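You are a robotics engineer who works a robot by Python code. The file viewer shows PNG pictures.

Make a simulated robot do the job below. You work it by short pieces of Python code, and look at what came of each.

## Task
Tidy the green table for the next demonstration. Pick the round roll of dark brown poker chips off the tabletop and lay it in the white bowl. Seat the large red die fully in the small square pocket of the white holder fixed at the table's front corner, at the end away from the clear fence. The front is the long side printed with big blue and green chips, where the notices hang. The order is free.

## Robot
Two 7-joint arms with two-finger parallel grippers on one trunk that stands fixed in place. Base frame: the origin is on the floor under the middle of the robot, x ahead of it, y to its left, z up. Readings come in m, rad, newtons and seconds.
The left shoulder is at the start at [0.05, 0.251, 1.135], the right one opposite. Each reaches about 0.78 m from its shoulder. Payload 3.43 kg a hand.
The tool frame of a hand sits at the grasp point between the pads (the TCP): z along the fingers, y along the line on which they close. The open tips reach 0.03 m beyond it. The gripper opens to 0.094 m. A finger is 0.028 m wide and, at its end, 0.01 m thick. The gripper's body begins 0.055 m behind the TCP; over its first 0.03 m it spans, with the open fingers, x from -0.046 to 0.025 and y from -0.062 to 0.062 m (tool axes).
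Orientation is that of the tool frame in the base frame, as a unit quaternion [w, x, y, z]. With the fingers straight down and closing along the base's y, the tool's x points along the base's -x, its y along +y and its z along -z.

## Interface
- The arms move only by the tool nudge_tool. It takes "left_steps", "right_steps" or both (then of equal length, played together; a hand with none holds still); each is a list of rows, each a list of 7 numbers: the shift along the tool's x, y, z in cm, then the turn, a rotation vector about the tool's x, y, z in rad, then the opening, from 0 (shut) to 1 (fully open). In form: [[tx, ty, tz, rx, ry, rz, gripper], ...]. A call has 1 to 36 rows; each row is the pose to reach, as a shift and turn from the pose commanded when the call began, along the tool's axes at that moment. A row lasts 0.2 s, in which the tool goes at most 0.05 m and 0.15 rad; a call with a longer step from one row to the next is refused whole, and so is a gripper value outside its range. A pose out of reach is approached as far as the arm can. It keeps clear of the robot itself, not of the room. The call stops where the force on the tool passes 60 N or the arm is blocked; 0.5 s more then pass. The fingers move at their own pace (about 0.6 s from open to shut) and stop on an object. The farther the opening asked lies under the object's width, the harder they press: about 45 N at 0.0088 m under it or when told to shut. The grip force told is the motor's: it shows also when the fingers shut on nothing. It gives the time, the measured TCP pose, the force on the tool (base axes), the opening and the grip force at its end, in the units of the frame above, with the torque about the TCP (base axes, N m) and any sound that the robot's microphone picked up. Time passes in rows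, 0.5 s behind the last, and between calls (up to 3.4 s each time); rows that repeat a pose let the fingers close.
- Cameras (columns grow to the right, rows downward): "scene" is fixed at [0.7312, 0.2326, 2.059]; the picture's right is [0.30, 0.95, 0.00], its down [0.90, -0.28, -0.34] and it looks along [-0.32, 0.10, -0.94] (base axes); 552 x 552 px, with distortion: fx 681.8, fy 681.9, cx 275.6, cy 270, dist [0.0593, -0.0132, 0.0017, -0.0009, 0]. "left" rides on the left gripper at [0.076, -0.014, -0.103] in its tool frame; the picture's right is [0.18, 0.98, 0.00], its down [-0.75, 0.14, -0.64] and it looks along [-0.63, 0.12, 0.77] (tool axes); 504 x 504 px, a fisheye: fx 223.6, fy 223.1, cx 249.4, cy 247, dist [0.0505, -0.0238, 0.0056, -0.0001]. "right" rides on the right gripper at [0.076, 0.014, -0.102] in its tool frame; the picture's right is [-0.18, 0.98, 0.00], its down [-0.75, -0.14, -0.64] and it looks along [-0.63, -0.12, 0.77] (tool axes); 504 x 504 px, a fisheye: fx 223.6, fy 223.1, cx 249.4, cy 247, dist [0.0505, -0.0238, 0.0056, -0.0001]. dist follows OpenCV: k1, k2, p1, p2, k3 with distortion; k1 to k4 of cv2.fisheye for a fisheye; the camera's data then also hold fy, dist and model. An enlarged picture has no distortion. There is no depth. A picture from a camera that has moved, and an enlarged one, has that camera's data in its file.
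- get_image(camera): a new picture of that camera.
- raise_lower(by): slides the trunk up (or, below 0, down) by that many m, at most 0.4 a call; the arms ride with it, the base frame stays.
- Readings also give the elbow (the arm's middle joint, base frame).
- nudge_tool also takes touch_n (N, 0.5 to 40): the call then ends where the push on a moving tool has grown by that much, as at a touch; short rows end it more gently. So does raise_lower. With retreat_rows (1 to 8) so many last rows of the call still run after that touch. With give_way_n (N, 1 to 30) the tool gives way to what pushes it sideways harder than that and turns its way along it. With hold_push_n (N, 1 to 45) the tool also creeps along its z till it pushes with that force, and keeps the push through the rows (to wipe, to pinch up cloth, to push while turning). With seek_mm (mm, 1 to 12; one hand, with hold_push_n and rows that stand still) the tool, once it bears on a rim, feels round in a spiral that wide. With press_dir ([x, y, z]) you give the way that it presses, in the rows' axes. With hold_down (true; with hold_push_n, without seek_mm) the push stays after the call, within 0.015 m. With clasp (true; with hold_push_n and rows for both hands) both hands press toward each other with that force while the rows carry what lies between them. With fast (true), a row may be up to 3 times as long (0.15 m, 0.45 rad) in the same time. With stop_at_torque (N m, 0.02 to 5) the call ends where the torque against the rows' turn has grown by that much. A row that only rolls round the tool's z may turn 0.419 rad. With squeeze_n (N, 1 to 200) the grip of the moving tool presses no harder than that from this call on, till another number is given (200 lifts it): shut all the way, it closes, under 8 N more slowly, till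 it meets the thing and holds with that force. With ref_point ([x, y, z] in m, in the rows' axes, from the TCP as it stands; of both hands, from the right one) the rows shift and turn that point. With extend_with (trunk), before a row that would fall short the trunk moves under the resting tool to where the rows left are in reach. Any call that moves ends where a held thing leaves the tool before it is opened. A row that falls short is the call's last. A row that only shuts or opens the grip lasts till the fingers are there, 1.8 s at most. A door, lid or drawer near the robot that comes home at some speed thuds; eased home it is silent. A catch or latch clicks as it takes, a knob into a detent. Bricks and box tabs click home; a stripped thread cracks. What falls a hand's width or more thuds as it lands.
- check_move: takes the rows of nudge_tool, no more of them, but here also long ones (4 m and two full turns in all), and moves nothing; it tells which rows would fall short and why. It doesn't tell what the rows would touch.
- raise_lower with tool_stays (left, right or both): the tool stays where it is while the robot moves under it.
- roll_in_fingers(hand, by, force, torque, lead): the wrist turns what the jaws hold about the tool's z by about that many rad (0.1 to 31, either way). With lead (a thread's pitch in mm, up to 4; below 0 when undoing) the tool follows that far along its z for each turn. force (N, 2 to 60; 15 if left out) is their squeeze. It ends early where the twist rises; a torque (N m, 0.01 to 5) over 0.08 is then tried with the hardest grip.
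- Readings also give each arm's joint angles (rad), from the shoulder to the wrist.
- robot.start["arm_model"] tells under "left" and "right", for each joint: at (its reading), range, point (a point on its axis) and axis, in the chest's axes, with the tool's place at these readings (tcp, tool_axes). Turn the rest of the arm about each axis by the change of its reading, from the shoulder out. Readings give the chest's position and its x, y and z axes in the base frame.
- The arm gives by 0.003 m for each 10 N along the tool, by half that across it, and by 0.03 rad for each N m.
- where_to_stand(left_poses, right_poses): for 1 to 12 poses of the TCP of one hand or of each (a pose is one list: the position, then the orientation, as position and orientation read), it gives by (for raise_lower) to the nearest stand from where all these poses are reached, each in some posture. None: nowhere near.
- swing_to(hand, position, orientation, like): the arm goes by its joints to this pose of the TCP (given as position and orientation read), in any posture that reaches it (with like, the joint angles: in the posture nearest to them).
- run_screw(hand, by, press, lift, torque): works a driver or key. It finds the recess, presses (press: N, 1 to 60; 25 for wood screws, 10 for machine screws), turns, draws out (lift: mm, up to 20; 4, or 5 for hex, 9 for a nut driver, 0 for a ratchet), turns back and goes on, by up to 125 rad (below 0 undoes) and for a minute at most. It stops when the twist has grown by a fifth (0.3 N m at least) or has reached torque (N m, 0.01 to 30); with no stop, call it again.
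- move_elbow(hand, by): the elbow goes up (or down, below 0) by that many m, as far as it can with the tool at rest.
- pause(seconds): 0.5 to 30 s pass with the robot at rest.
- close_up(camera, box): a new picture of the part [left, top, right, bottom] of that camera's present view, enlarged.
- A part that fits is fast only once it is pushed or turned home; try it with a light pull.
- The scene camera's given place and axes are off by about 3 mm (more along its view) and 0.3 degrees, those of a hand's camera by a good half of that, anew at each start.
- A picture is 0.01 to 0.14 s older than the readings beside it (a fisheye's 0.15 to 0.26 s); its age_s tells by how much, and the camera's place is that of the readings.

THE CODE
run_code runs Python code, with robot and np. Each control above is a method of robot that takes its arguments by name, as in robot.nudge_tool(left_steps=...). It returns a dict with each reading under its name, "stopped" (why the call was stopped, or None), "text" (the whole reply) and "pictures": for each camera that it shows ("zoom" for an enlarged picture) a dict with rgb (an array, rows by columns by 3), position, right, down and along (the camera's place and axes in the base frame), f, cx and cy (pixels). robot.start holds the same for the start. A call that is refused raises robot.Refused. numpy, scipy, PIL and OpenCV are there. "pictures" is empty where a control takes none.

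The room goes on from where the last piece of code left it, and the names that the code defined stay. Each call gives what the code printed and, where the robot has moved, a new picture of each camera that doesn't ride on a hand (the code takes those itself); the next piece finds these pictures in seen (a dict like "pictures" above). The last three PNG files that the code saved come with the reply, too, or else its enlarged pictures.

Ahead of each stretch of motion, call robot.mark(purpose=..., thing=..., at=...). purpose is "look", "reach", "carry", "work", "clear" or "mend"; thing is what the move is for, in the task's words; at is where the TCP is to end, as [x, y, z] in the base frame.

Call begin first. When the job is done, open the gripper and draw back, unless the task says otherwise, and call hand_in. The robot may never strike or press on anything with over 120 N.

Request:
begin()

```text
The code runs in /workdir/runs/start0.
t: 0.0
left_position: [0.3137, 0.4447, 1.1703]
left_orientation: [0.001, -0.002, 1.0, -0.001]
left_force: [0.7, -0.2, 2.1]
left_ft_torque: [-0.02, -0.01, 0.02]
left_width: 0.0942
left_grip_force: 0.0
left_joint angles: [0.19, 2.105, 0.157, 1.792, 2.176, -1.773, 0.279]
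left_elbow: [0.0408, 0.5031, 1.2926]
right_position: [0.4851, -0.362, 1.1189]
right_orientation: [0.0, 0.001, 1.0, -0.001]
right_force: [-0.1, 0.5, -0.4]
right_ft_torque: [0.02, 0.01, 0.01]
right_width: 0.0939
right_grip_force: 0.1
right_joint angles: [2.124, 0.88, -1.847, 1.347, 1.874, -1.801, 0.456]
right_elbow: [0.2266, -0.4638, 1.237]
trunk travel left (down, up): [-0.35, 0.082]
chest position: [-0.0003, 0.0006, 1.1347]
chest axes: [[1.0, 0.0, 0.0], [0.0, 1.0, 0.0], [0.0, 0.0, 1.0]]
at 0 s; pictures: scene
```

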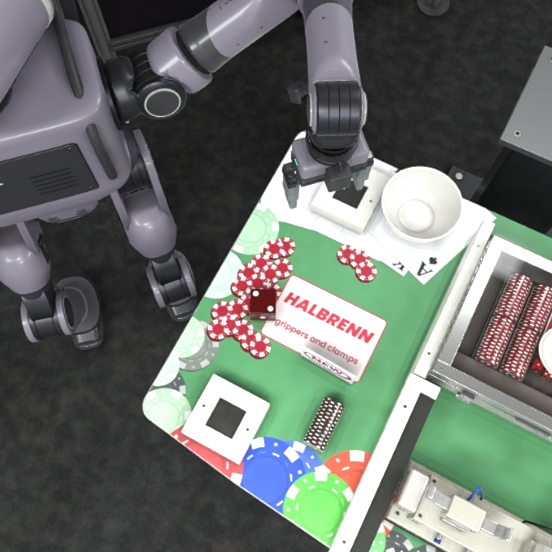

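```python
import numpy as np, cv2
from PIL import Image
print(robot.start.keys())
def save(p,name,scale=1):
    im=Image.fromarray(p['rgb'])
    if scale!=1: im=im.resize((int(im.width*scale),int(im.height*scale)),Image.LANCZOS)
    im.save(name)
r=robot.get_image(camera='scene'); S0=r['pictures']['scene']
print({k:v for k,v in S0.items() if k!='rgb'})
save(S0,'scene.png',2)
r=robot.get_image(camera='left'); L0=r['pictures']['left']; save(L0,'left.png',2)
r=robot.get_image(camera='right'); R0=r['pictures']['right']; save(R0,'right.png',2)
print({k:v for k,v in L0.items() if k!='rgb'})
print({k:v for k,v in R0.items() if k!='rgb'})
print(robot.start['arm_model'])
```

```text
dict_keys(['stopped', 'text', 't', 'left_position', 'left_orientation', 'left_force', 'left_ft_torque', 'left_width', 'left_grip_force', 'left_joint angles', 'left_elbow', 'right_position', 'right_orientation', 'right_force', 'right_ft_torque', 'right_width', 'right_grip_force', 'right_joint angles', 'right_elbow', 'trunk travel left (down, up)', 'chest position', 'chest axes', 'pictures', 'arm_model'])
{'position': array([0.7312, 0.2326, 2.059 ]), 'right': array([0.2971, 0.9549, 0.    ]), 'down': array([ 0.898 , -0.2794, -0.3399]), 'along': array([-0.3245,  0.101 , -0.9405]), 'f': 681.8, 'cx': 275.6, 'cy': 270.0, 'fy': 681.9, 'dist': array([ 0.0593, -0.0132,  0.0017, -0.0009,  0.    ]), 'model': 'radial', 'age_s': 0.044}
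{'position': array([0.2383, 0.4321, 1.2718]), 'right': array([-1.872e-01,  9.823e-01, -5.000e-04]), 'down': array([0.7518, 0.1435, 0.6436]), 'along': array([ 0.6323,  0.12  , -0.7653]), 'f': 223.6, 'cx': 249.4, 'cy': 247.0, 'fy': 223.1, 'dist': array([ 0.0505, -0.0238,  0.0056, -0.0001]), 'model': 'fisheye', 'age_s': 0.168}
{'position': array([ 0.4102, -0.3486,  1.2209]), 'right': array([0.1846, 0.9828, 0.0013]), 'down': array([ 0.7536, -0.1424,  0.6417]), 'along': array([ 0.6308, -0.1175, -0.7669]), 'f': 223.6, 'cx': 249.4, 'cy': 247.0, 'fy': 223.1, 'dist': array([ 0.0505, -0.0238,  0.0056, -0.0001]), 'model': 'fisheye', 'age_s': 0.178}
{'left': {'at': [0.19042, 2.10487, 0.15743, 1.7921, 2.17625, -1.77256, 0.27855], 'range': [[-1.15192, 2.96706], [-0.40143, 2.56563], [-2.56563, 2.56563], [0.03491, 2.51327], [-2.86234, 2.86234], [-2.00713, 2.00713], [-3.00197, 3.00197]], 'point': [[0.05, 0.1867, 0.0], [0.05, 0.2511, 0.0], [0.0414, 0.328, 0.0446], [0.0402, 0.5057, 0.1551], [0.1293, 0.4976, 0.1849], [0.3139, 0.4453, 0.2245], [0.314, 0.4453, 0.1695]], 'axis': [[0.0, -1.0, 0.0], [0.9819, 0.0, 0.1892], [0.0963, -0.8608, -0.4998], [0.3148, 0.5027, -0.8051], [-0.9424, 0.2668, -0.202], [-0.2723, -0.9622, -0.0004], [-0.0017, 0.0001, 1.0]], 'slides': [False, False, False, False, False, False, False], 'tcp': [0.3142, 0.4453, 0.0345], 'tool_axes': [[-1.0, -0.0027, -0.0017], [-0.0027, 1.0, -0.0001], [0.0017, -0.0001, -1.0]]}, 'right': {'at': [2.12372, 0.87965, -1.84638, 1.34705, 1.87518, -1.80101, 0.45553], 'range': [[-1.15192, 2.96706], [-0.40143, 2.56563], [-2.56563, 2.56563], [0.03491, 2.51327], [-2.86234, 2.86234], [-2.00713, 2.00713], [-3.00197, 3.00197]], 'point': [[0.05, -0.1867, 0.0], [0.05, -0.2511, 0.0], [0.0984, -0.3199, 0.0299], [0.2269, -0.4682, 0.1028], [0.3147, -0.4465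, 0.1297], [0.486, -0.3629, 0.1744], [0.486, -0.3628, 0.1194]], 'axis': [[0.0, -1.0, 0.0], [0.5252, 0.0, -0.851], [0.5425, -0.7705, 0.3348], [-0.327, 0.1734, 0.929], [0.8749, 0.4272, 0.2282], [0.4389, -0.8985, -0.0004], [-0.0001, 0.0004, -1.0]], 'slides': [False, False, False, False, False, False, False], 'tcp': [0.486, -0.3628, -0.0156], 'tool_axes': [[-1.0, 0.0011, 0.0001], [0.0011, 1.0, 0.0004], [-0.0001, 0.0004, -1.0]]}}
at 0 s; pictures: scene.png, left.png, right.png
```

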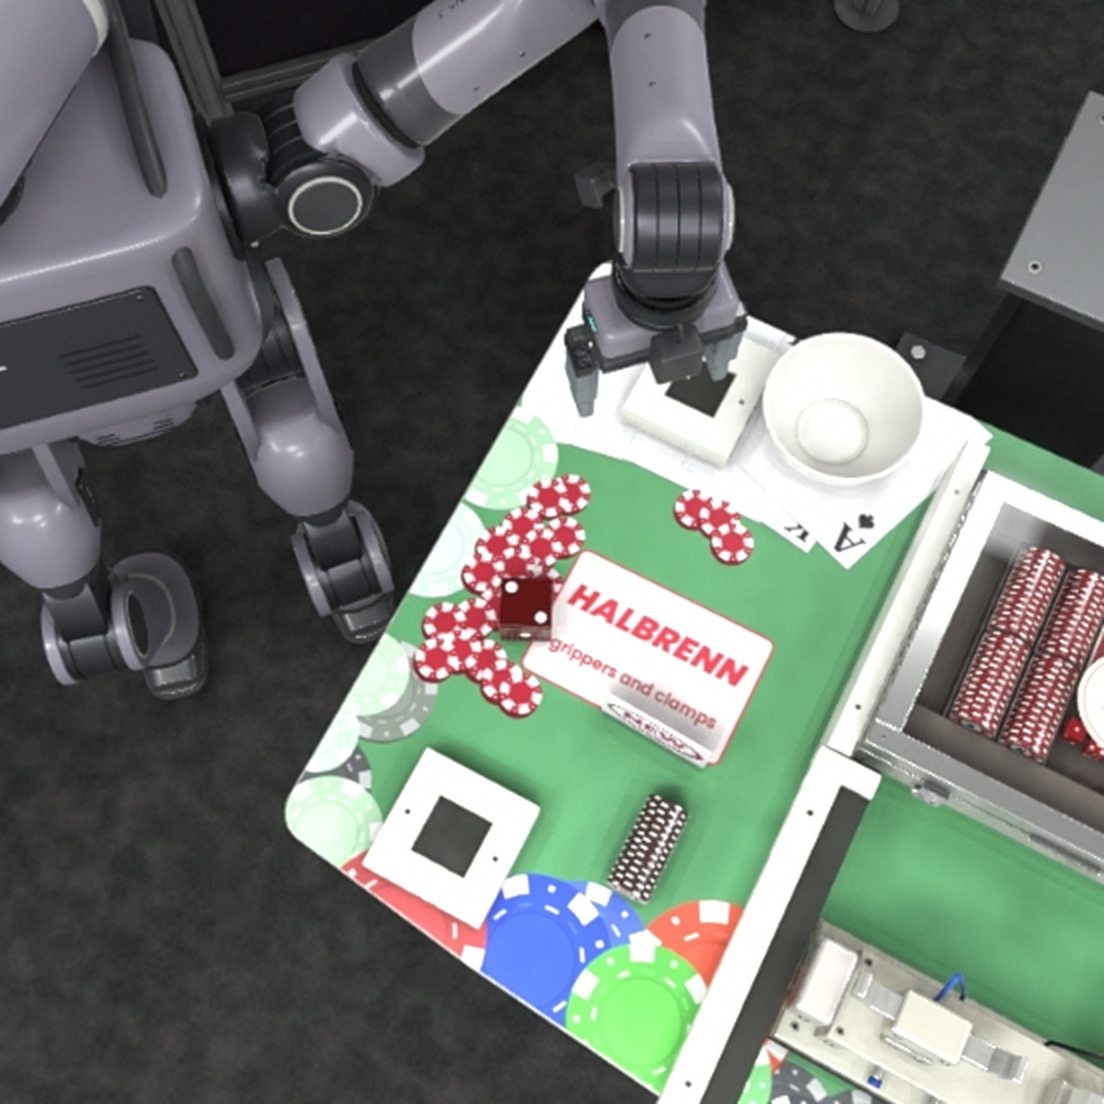

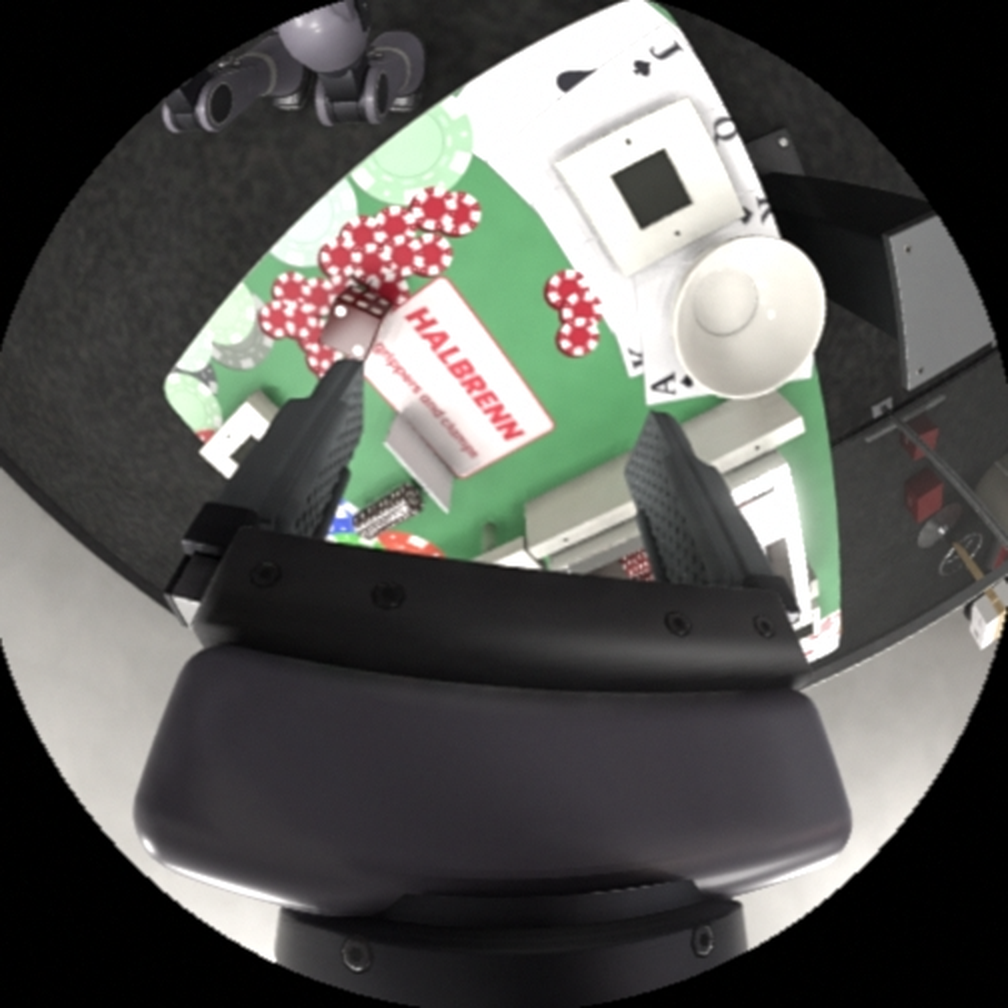

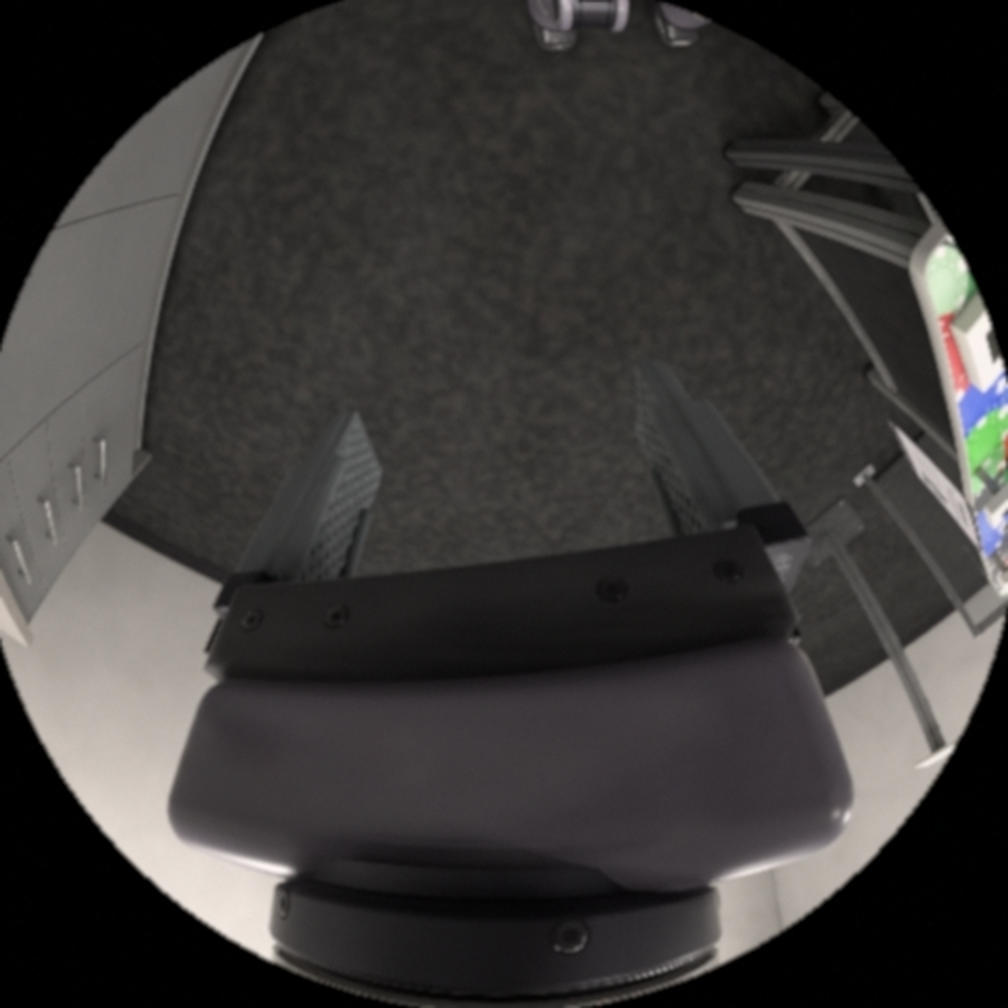

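```python
def cu(cam,box,name=None):
    r=robot.close_up(camera=cam,box=box); p=r['pictures']['zoom']
    if name: save(p,name,2 if p['rgb'].shape[0]<600 else 1)
    return p
Sdie=cu('scene',[218,258,310,350],'a.png')
Shold=cu('scene',[178,370,274,466],'b.png')
Sroll=cu('scene',[278,372,370,464],'c.png')
print({k:v for k,v in Sdie.items() if k!='rgb'},Sdie['rgb'].shape)
```

```text
{'position': array([0.7312, 0.2326, 2.059 ]), 'right': array([0.2971, 0.9549, 0.    ]), 'down': array([ 0.898 , -0.2794, -0.3399]), 'along': array([-0.3245,  0.101 , -0.9405]), 'f': 4093.0, 'cx': 345.3, 'cy': 72.3, 'age_s': 0.044} (552, 552, 3)
at 0 s; pictures: a.png, b.png, c.png
```

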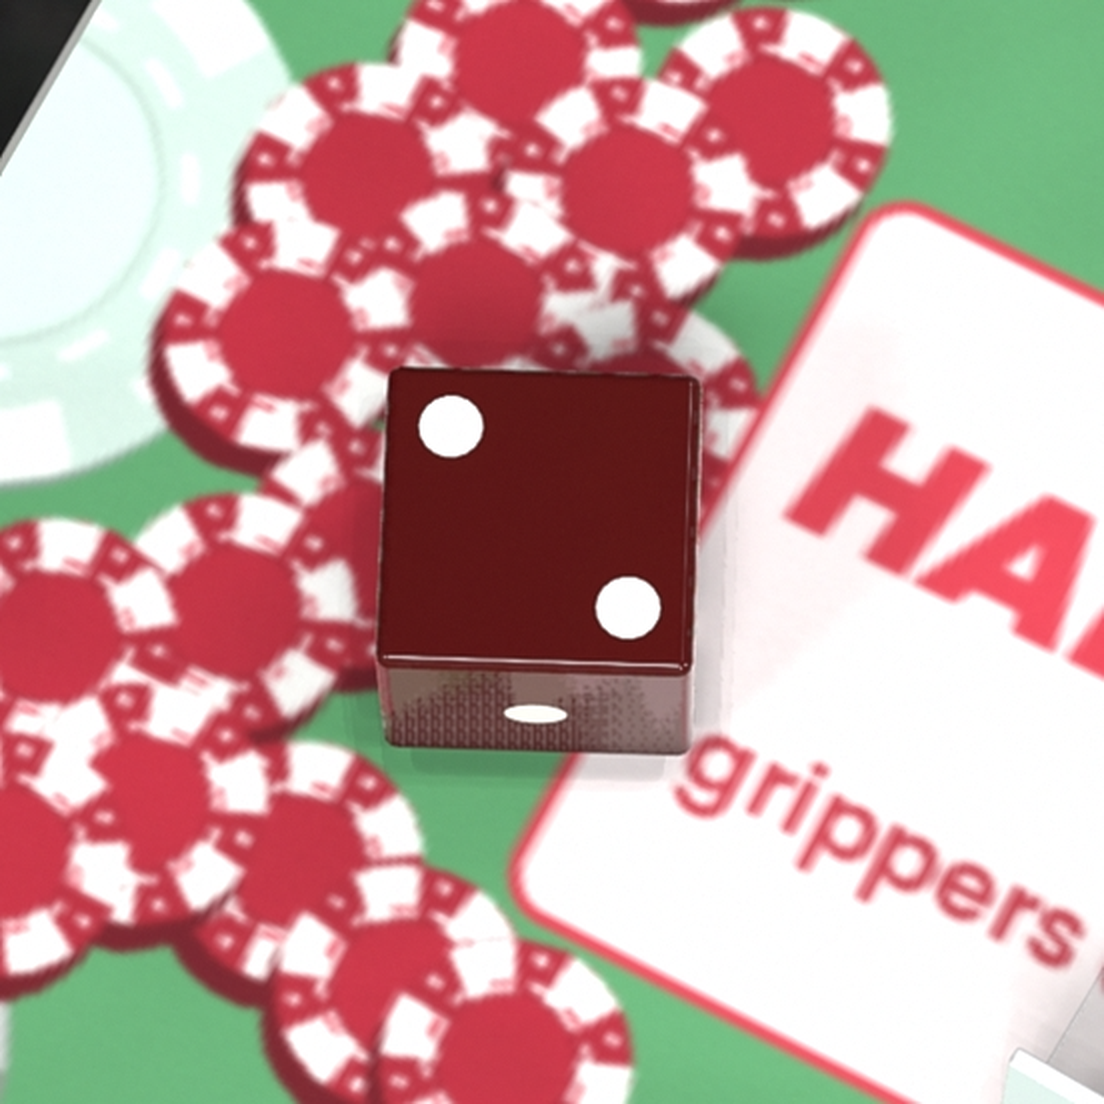

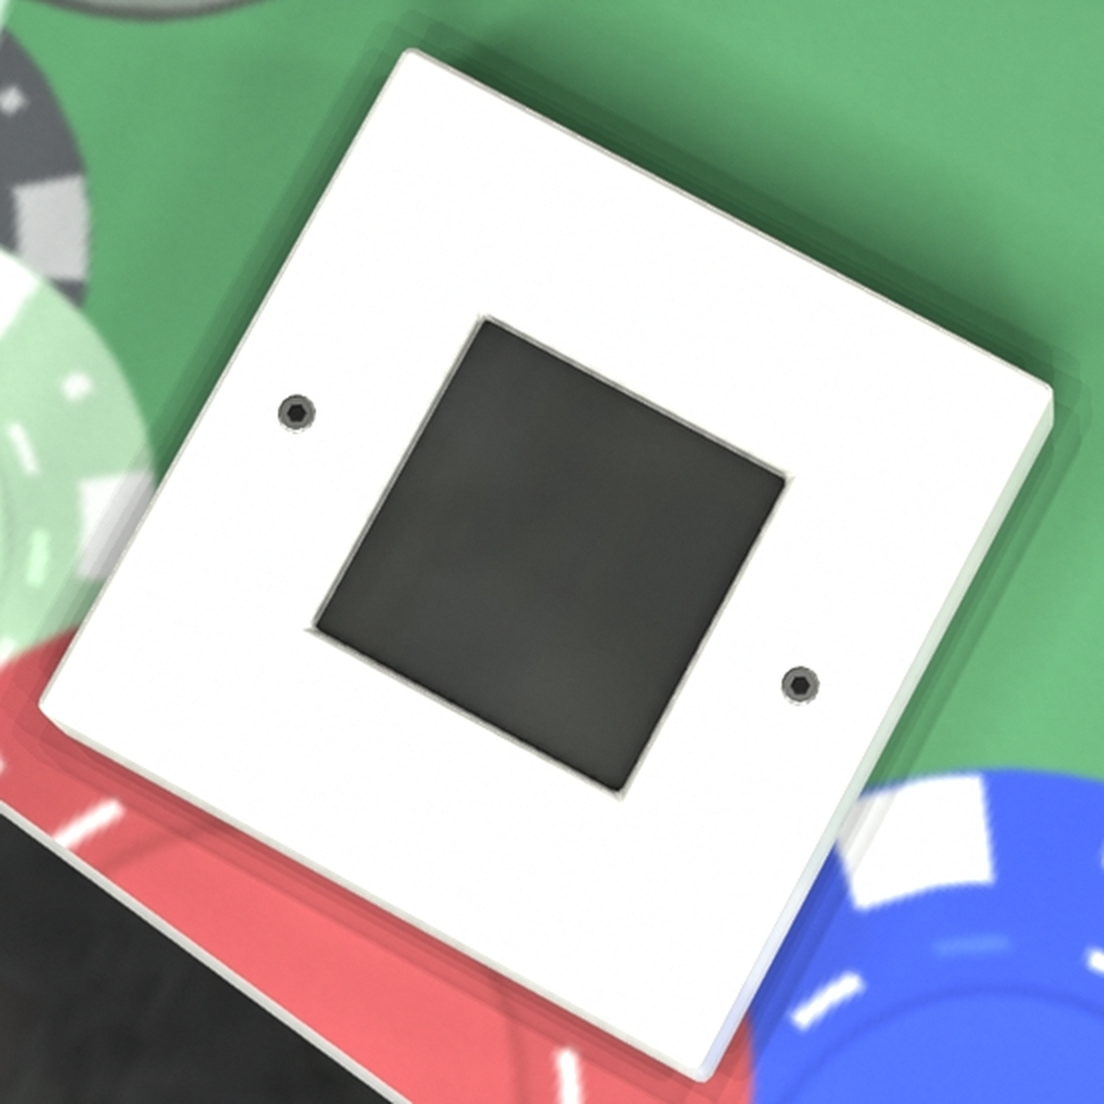

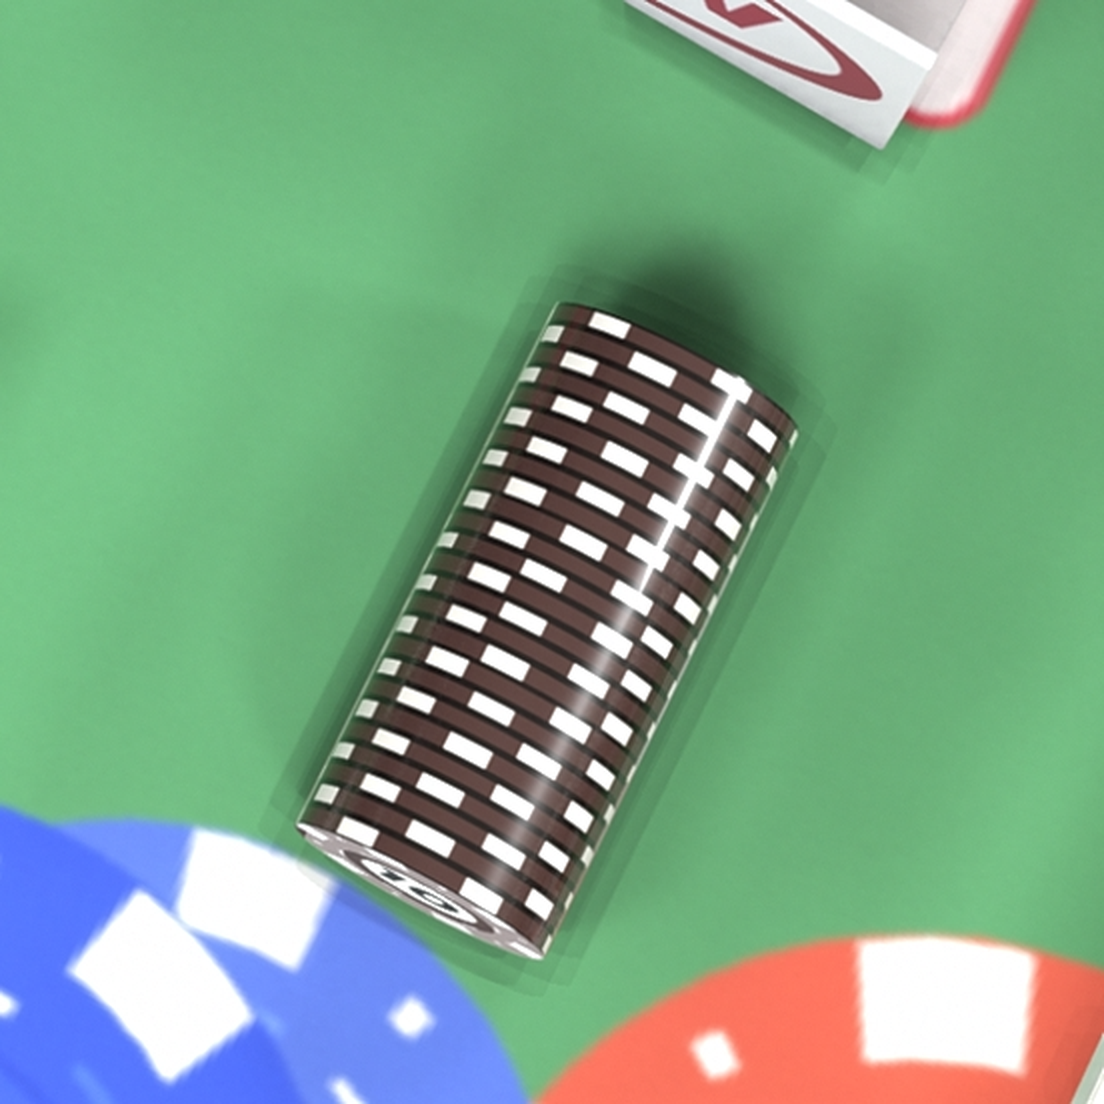

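```python
Ldie=cu('left',[136,116,220,200],'a.png')
Lhold=cu('left',[76,176,160,260],'b.png')
Lroll=cu('left',[160,190,244,274],'c.png')
for p in (Ldie,Lhold,Lroll): print({k:v for k,v in p.items() if k!='rgb'},p['rgb'].shape)
```

```text
{'position': array([0.2383, 0.4321, 1.2718]), 'right': array([-1.872e-01,  9.823e-01, -5.000e-04]), 'down': array([0.7518, 0.1435, 0.6436]), 'along': array([ 0.6323,  0.12  , -0.7653]), 'f': 1001.2, 'cx': 629.2, 'cy': 718.6, 'age_s': 0.168} (504, 504, 3)
{'position': array([0.2383, 0.4321, 1.2718]), 'right': array([-1.872e-01,  9.823e-01, -5.000e-04]), 'down': array([0.7518, 0.1435, 0.6436]), 'along': array([ 0.6323,  0.12  , -0.7653]), 'f': 886.8, 'cx': 875.7, 'cy': 400.0, 'age_s': 0.168} (504, 504, 3)
{'position': array([0.2383, 0.4321, 1.2718]), 'right': array([-1.872e-01,  9.823e-01, -5.000e-04]), 'down': array([0.7518, 0.1435, 0.6436]), 'along': array([ 0.6323,  0.12  , -0.7653]), 'f': 1249.1, 'cx': 534.1, 'cy': 342.8, 'age_s': 0.168} (504, 504, 3)
at 0 s; pictures: a.png, b.png, c.png
```

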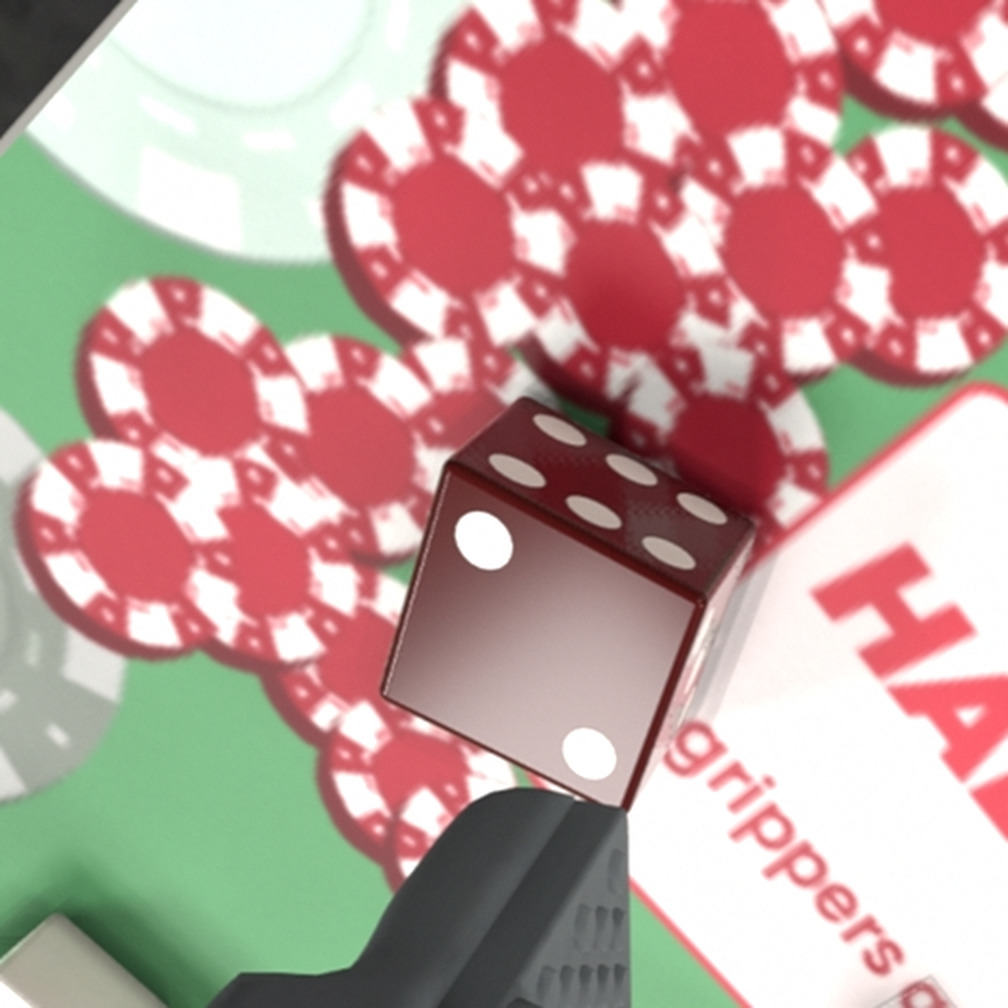

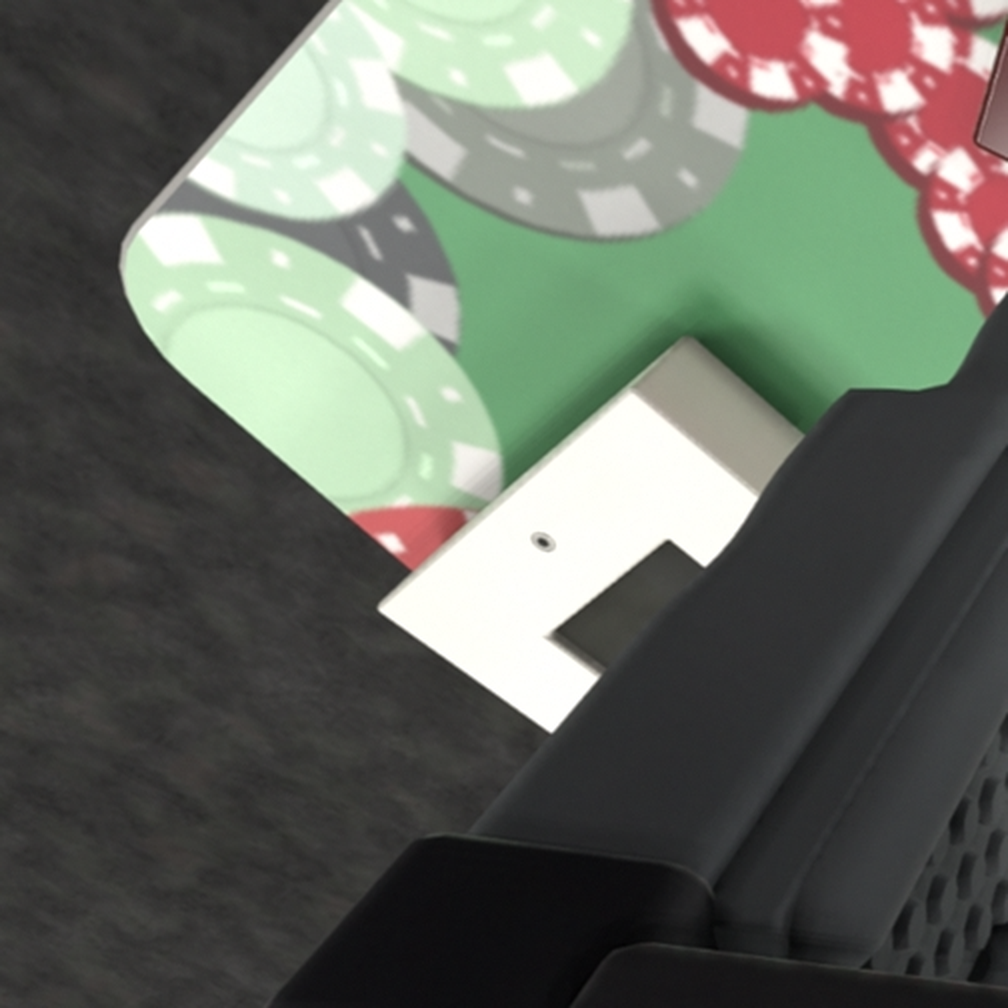

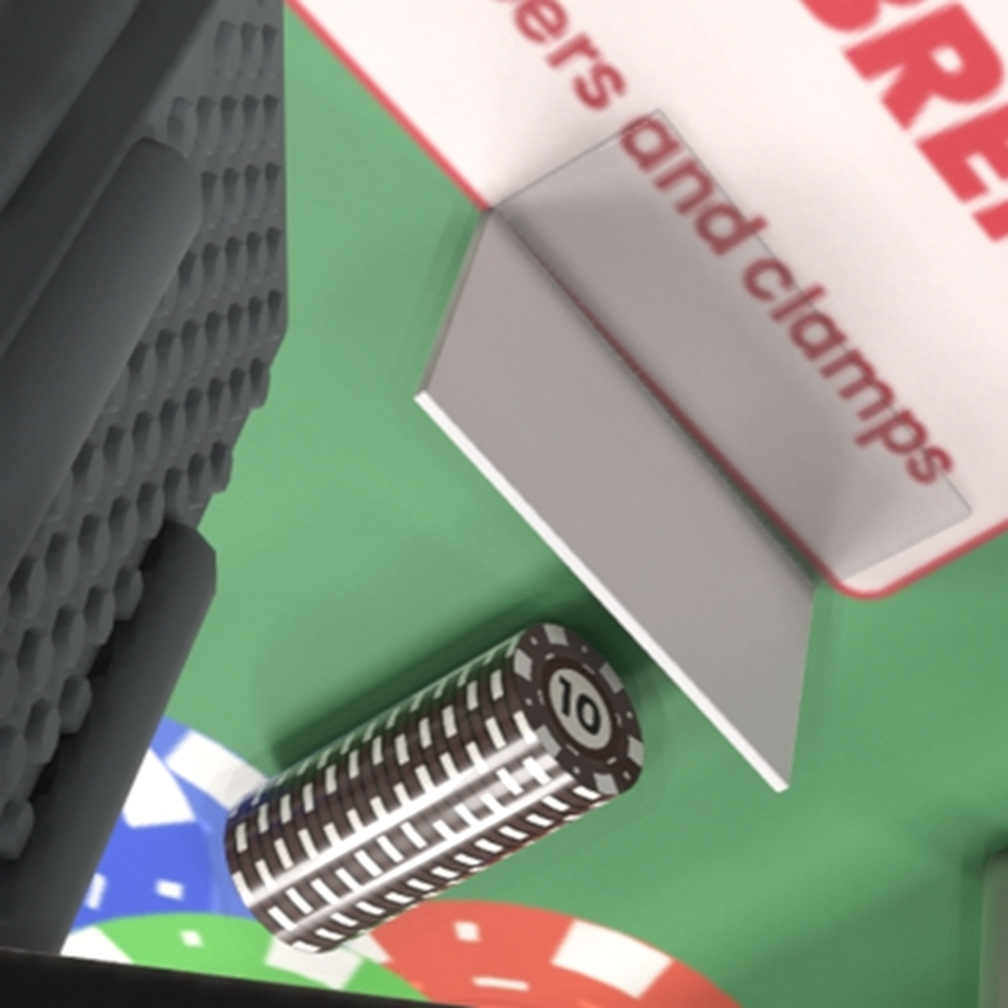

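```python
np.set_printoptions(precision=4,suppress=True,linewidth=150)
from scipy.spatial.transform import Rotation as Rot
from scipy.optimize import least_squares
def ray(p,u,v,s=2):
    u=u/s; v=v/s
    K=np.array([[p['f'],0,p['cx']],[0,p.get('fy',p['f']),p['cy']],[0,0,1.]])
    m=p.get('model')
    pt=np.array([[[u,v]]],float)
    if m=='fisheye':
        xd=(u-p['cx'])/p['f']; yd=(v-p['cy'])/p['fy']; td=np.hypot(xd,yd); t=td; k=p['dist']
        for _ in range(30):
            t=td/(1+k[0]*t**2+k[1]*t**4+k[2]*t**6+k[3]*t**8)
        c=np.array([xd/td*np.sin(t),yd/td*np.sin(t),np.cos(t)])
    elif m=='radial':
        x,y=cv2.undistortPoints(pt,K,np.array(p['dist']))[0,0]; c=np.array([x,y,1])
    else:
        c=np.array([(u-p['cx'])/p['f'],(v-p['cy'])/p['f'],1])
    d=c[0]*p['right']+c[1]*p['down']+c[2]*p['along']
    return np.array(p['position']),d/np.linalg.norm(d)
def proj(p,X,s=2):
    X=np.atleast_2d(X)-p['position']
    c=np.stack([X@p['right'],X@p['down'],X@p['along']],1)
    m=p.get('model')
    if m=='fisheye':
        r=np.hypot(c[:,0],c[:,1]); t=np.arctan2(r,c[:,2]); k=p['dist']
        td=t*(1+k[0]*t**2+k[1]*t**4+k[2]*t**6+k[3]*t**8)
        uv=np.stack([p['cx']+p['f']*td*c[:,0]/r,p['cy']+p['fy']*td*c[:,1]/r],1)
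    elif m=='radial':
        K=np.array([[p['f'],0,p['cx']],[0,p['fy'],p['cy']],[0,0,1.]])
        uv=cv2.projectPoints(c,np.zeros(3),np.zeros(3),K,np.array(p['dist']))[0][:,0]
    else:
        uv=np.stack([p['cx']+p['f']*c[:,0]/c[:,2],p['cy']+p['f']*c[:,1]/c[:,2]],1)
    return uv*s
def tri(*rays):
    A=np.zeros((3,3));b=np.zeros(3)
    for o,d in rays:
        M=np.eye(3)-np.outer(d,d);A+=M;b+=M@o
    X=np.linalg.solve(A,b)
    return X,[round(float(np.linalg.norm(np.cross(X-o,d))),4) for o,d in rays]
def onz(r,z):
    o,d=r; return o+d*(z-o[2])/d[2]
print('pip1',tri(ray(Sdie,451,426),ray(Ldie,484,540)))
print('pip2',tri(ray(Sdie,628,607),ray(Ldie,589,753)))
print('die TL',tri(ray(Sdie,389,367),ray(Ldie,445,464)))
print('die TR',tri(ray(Sdie,700,377),ray(Ldie,706,598)))
print('die BL',tri(ray(Sdie,378,660),ray(Ldie,382,695)))
print('H corner',tri(ray(Sdie,788,518),ray(Ldie,814,594)))
print('H corner2',tri(ray(Sdie,873,407),ray(Ldie,908,545)))
print('chip',tri(ray(Sdie,286,334),ray(Ldie,453,233)))
print('chip',tri(ray(Sdie,53,637),ray(Ldie,197,398)))
print('screw',tri(ray(Shold,296,412),ray(Lhold,543,542)))
print('pocket c1',tri(ray(Shold,485,318),ray(Lhold,668,541)))
print('pocket c2',tri(ray(Shold,313,627),ray(Lhold,551,636)))
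print('holder c',tri(ray(Shold,39,708),ray(Lhold,378,607)))
print('holder c',tri(ray(Shold,410,48),ray(Lhold,631,390)))
print('red dot',tri(ray(Sroll,715,1054),ray(Lroll,467,931)))
print('blue dot',tri(ray(Sroll,411,1017),ray(Lroll,170,888)))
```

```text
pip1 (array([0.3658, 0.3138, 0.9007]), [0.0046, 0.0046])
pip2 (array([0.4006, 0.331 , 0.9022]), [0.005, 0.005])
die TL (array([0.3543, 0.3077, 0.9002]), [0.0047, 0.0047])
die TR (array([0.3689, 0.3518, 0.9   ]), [0.0048, 0.0048])
die BL (array([0.3973, 0.2933, 0.9004]), [0.0049, 0.0049])
H corner (array([0.3803, 0.3632, 0.854 ]), [0.0054, 0.0054])
H corner2 (array([0.3672, 0.3811, 0.8549]), [0.0054, 0.0054])
chip (array([0.3289, 0.2966, 0.8527]), [0.0046, 0.0046])
chip (array([0.3657, 0.2482, 0.8546]), [0.0041, 0.0041])
screw (array([0.5272, 0.173 , 0.8879]), [0.0045, 0.0045])
pocket c1 (array([0.5218, 0.2034, 0.8868]), [0.0045, 0.0045])
pocket c2 (array([0.558 , 0.1673, 0.8872]), [0.0047, 0.0047])
holder c (array([0.5572, 0.1255, 0.8868]), [0.0042, 0.0042])
holder c (array([0.4795, 0.2033, 0.8866]), [0.0042, 0.0042])
red dot (array([0.6762, 0.3663, 0.8608]), [0.0062, 0.0062])
blue dot (array([0.6571, 0.3149, 0.8808]), [0.0047, 0.0047])
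at 0 s; pictures: none, as the robot has not moved
```

```python
Srail=cu('scene',[320,330,540,550],'a.png')
Lrail=cu('left',[220,170,420,370],'b.png')
Sbowl=cu('scene',[370,152,474,256],'c.png')
```

```text
at 0 s; pictures: a.png, b.png, c.png
```

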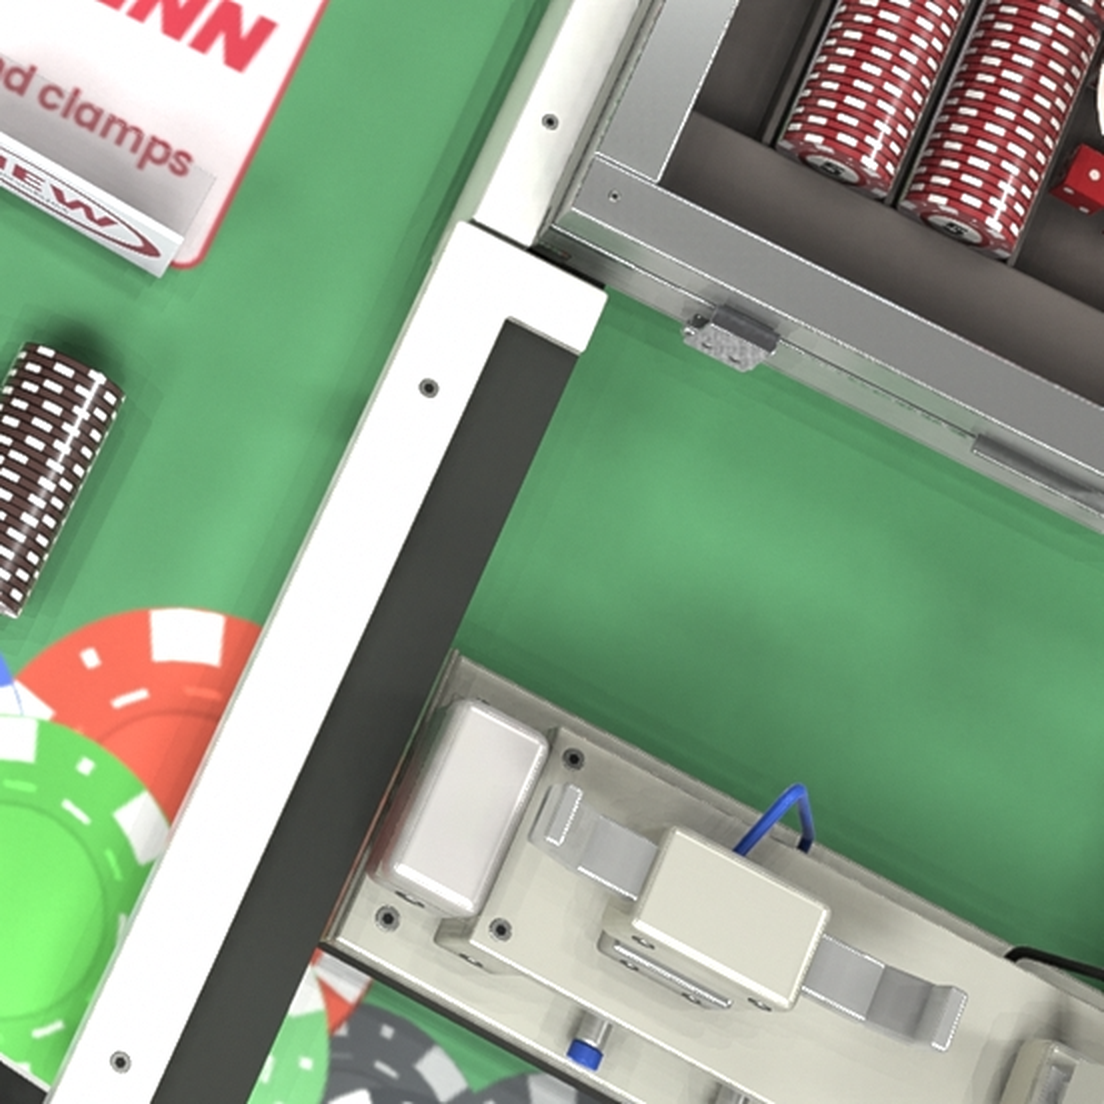

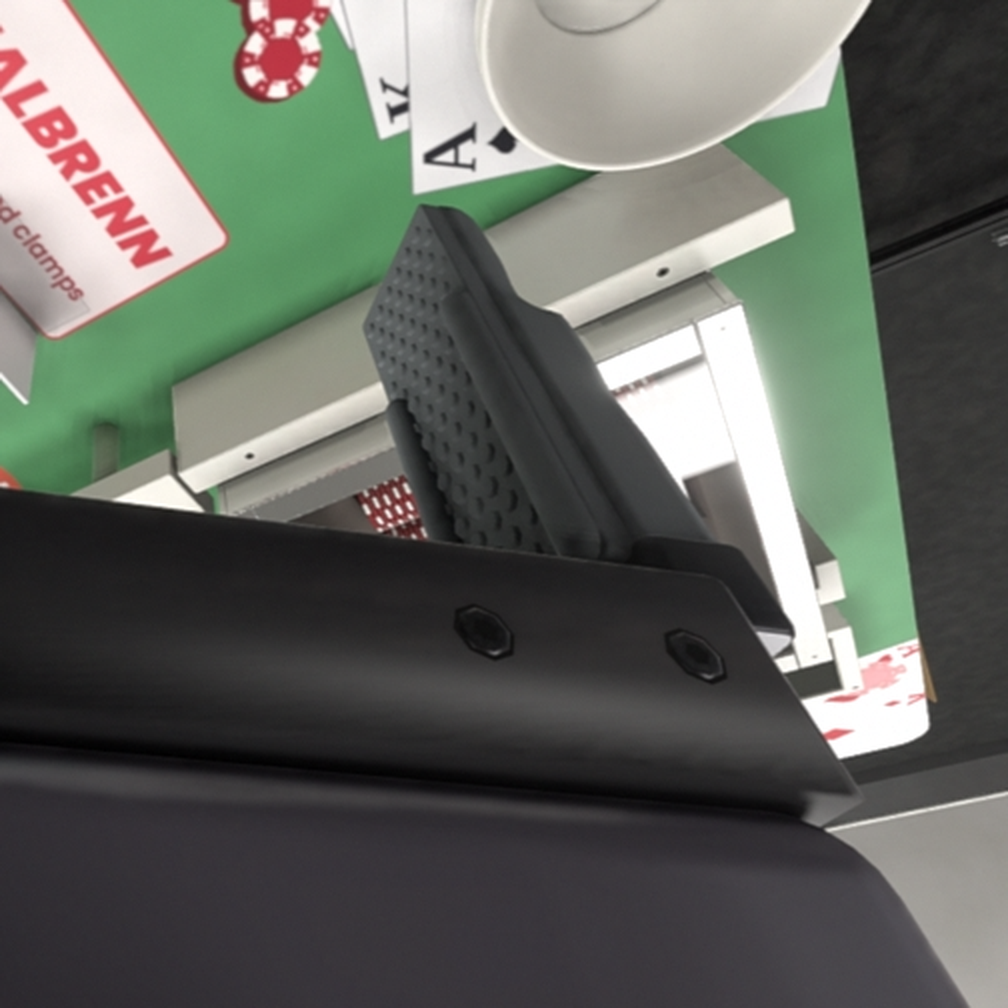

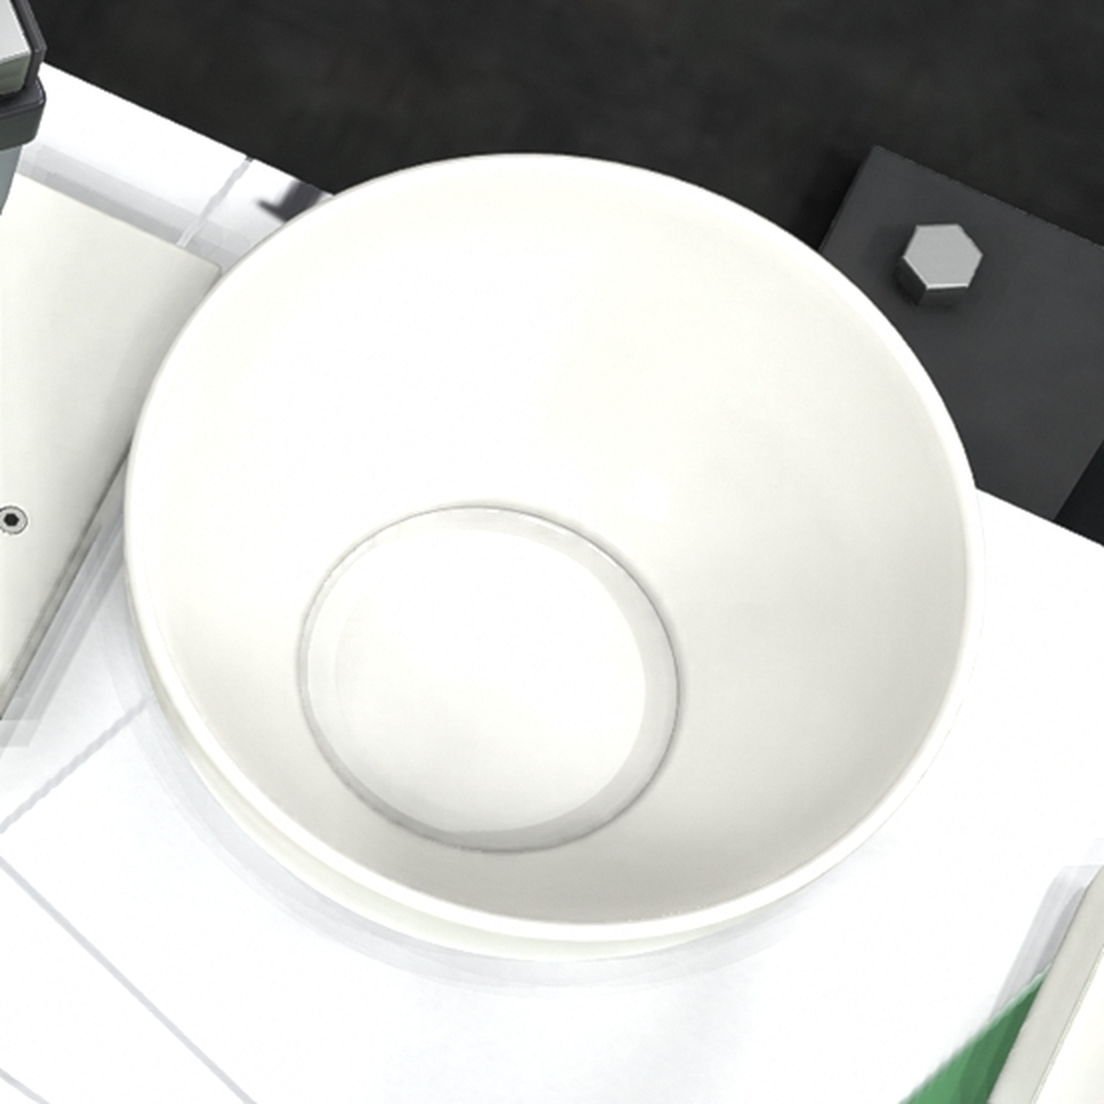

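```python
Lbowl=cu('left',[326,108,426,208],'a.png')
Lback=cu('left',[262,40,382,160],'b.png')
Sback=cu('scene',[300,170,440,310],'c.png')
```

```text
at 0 s; pictures: a.png, b.png, c.png
```

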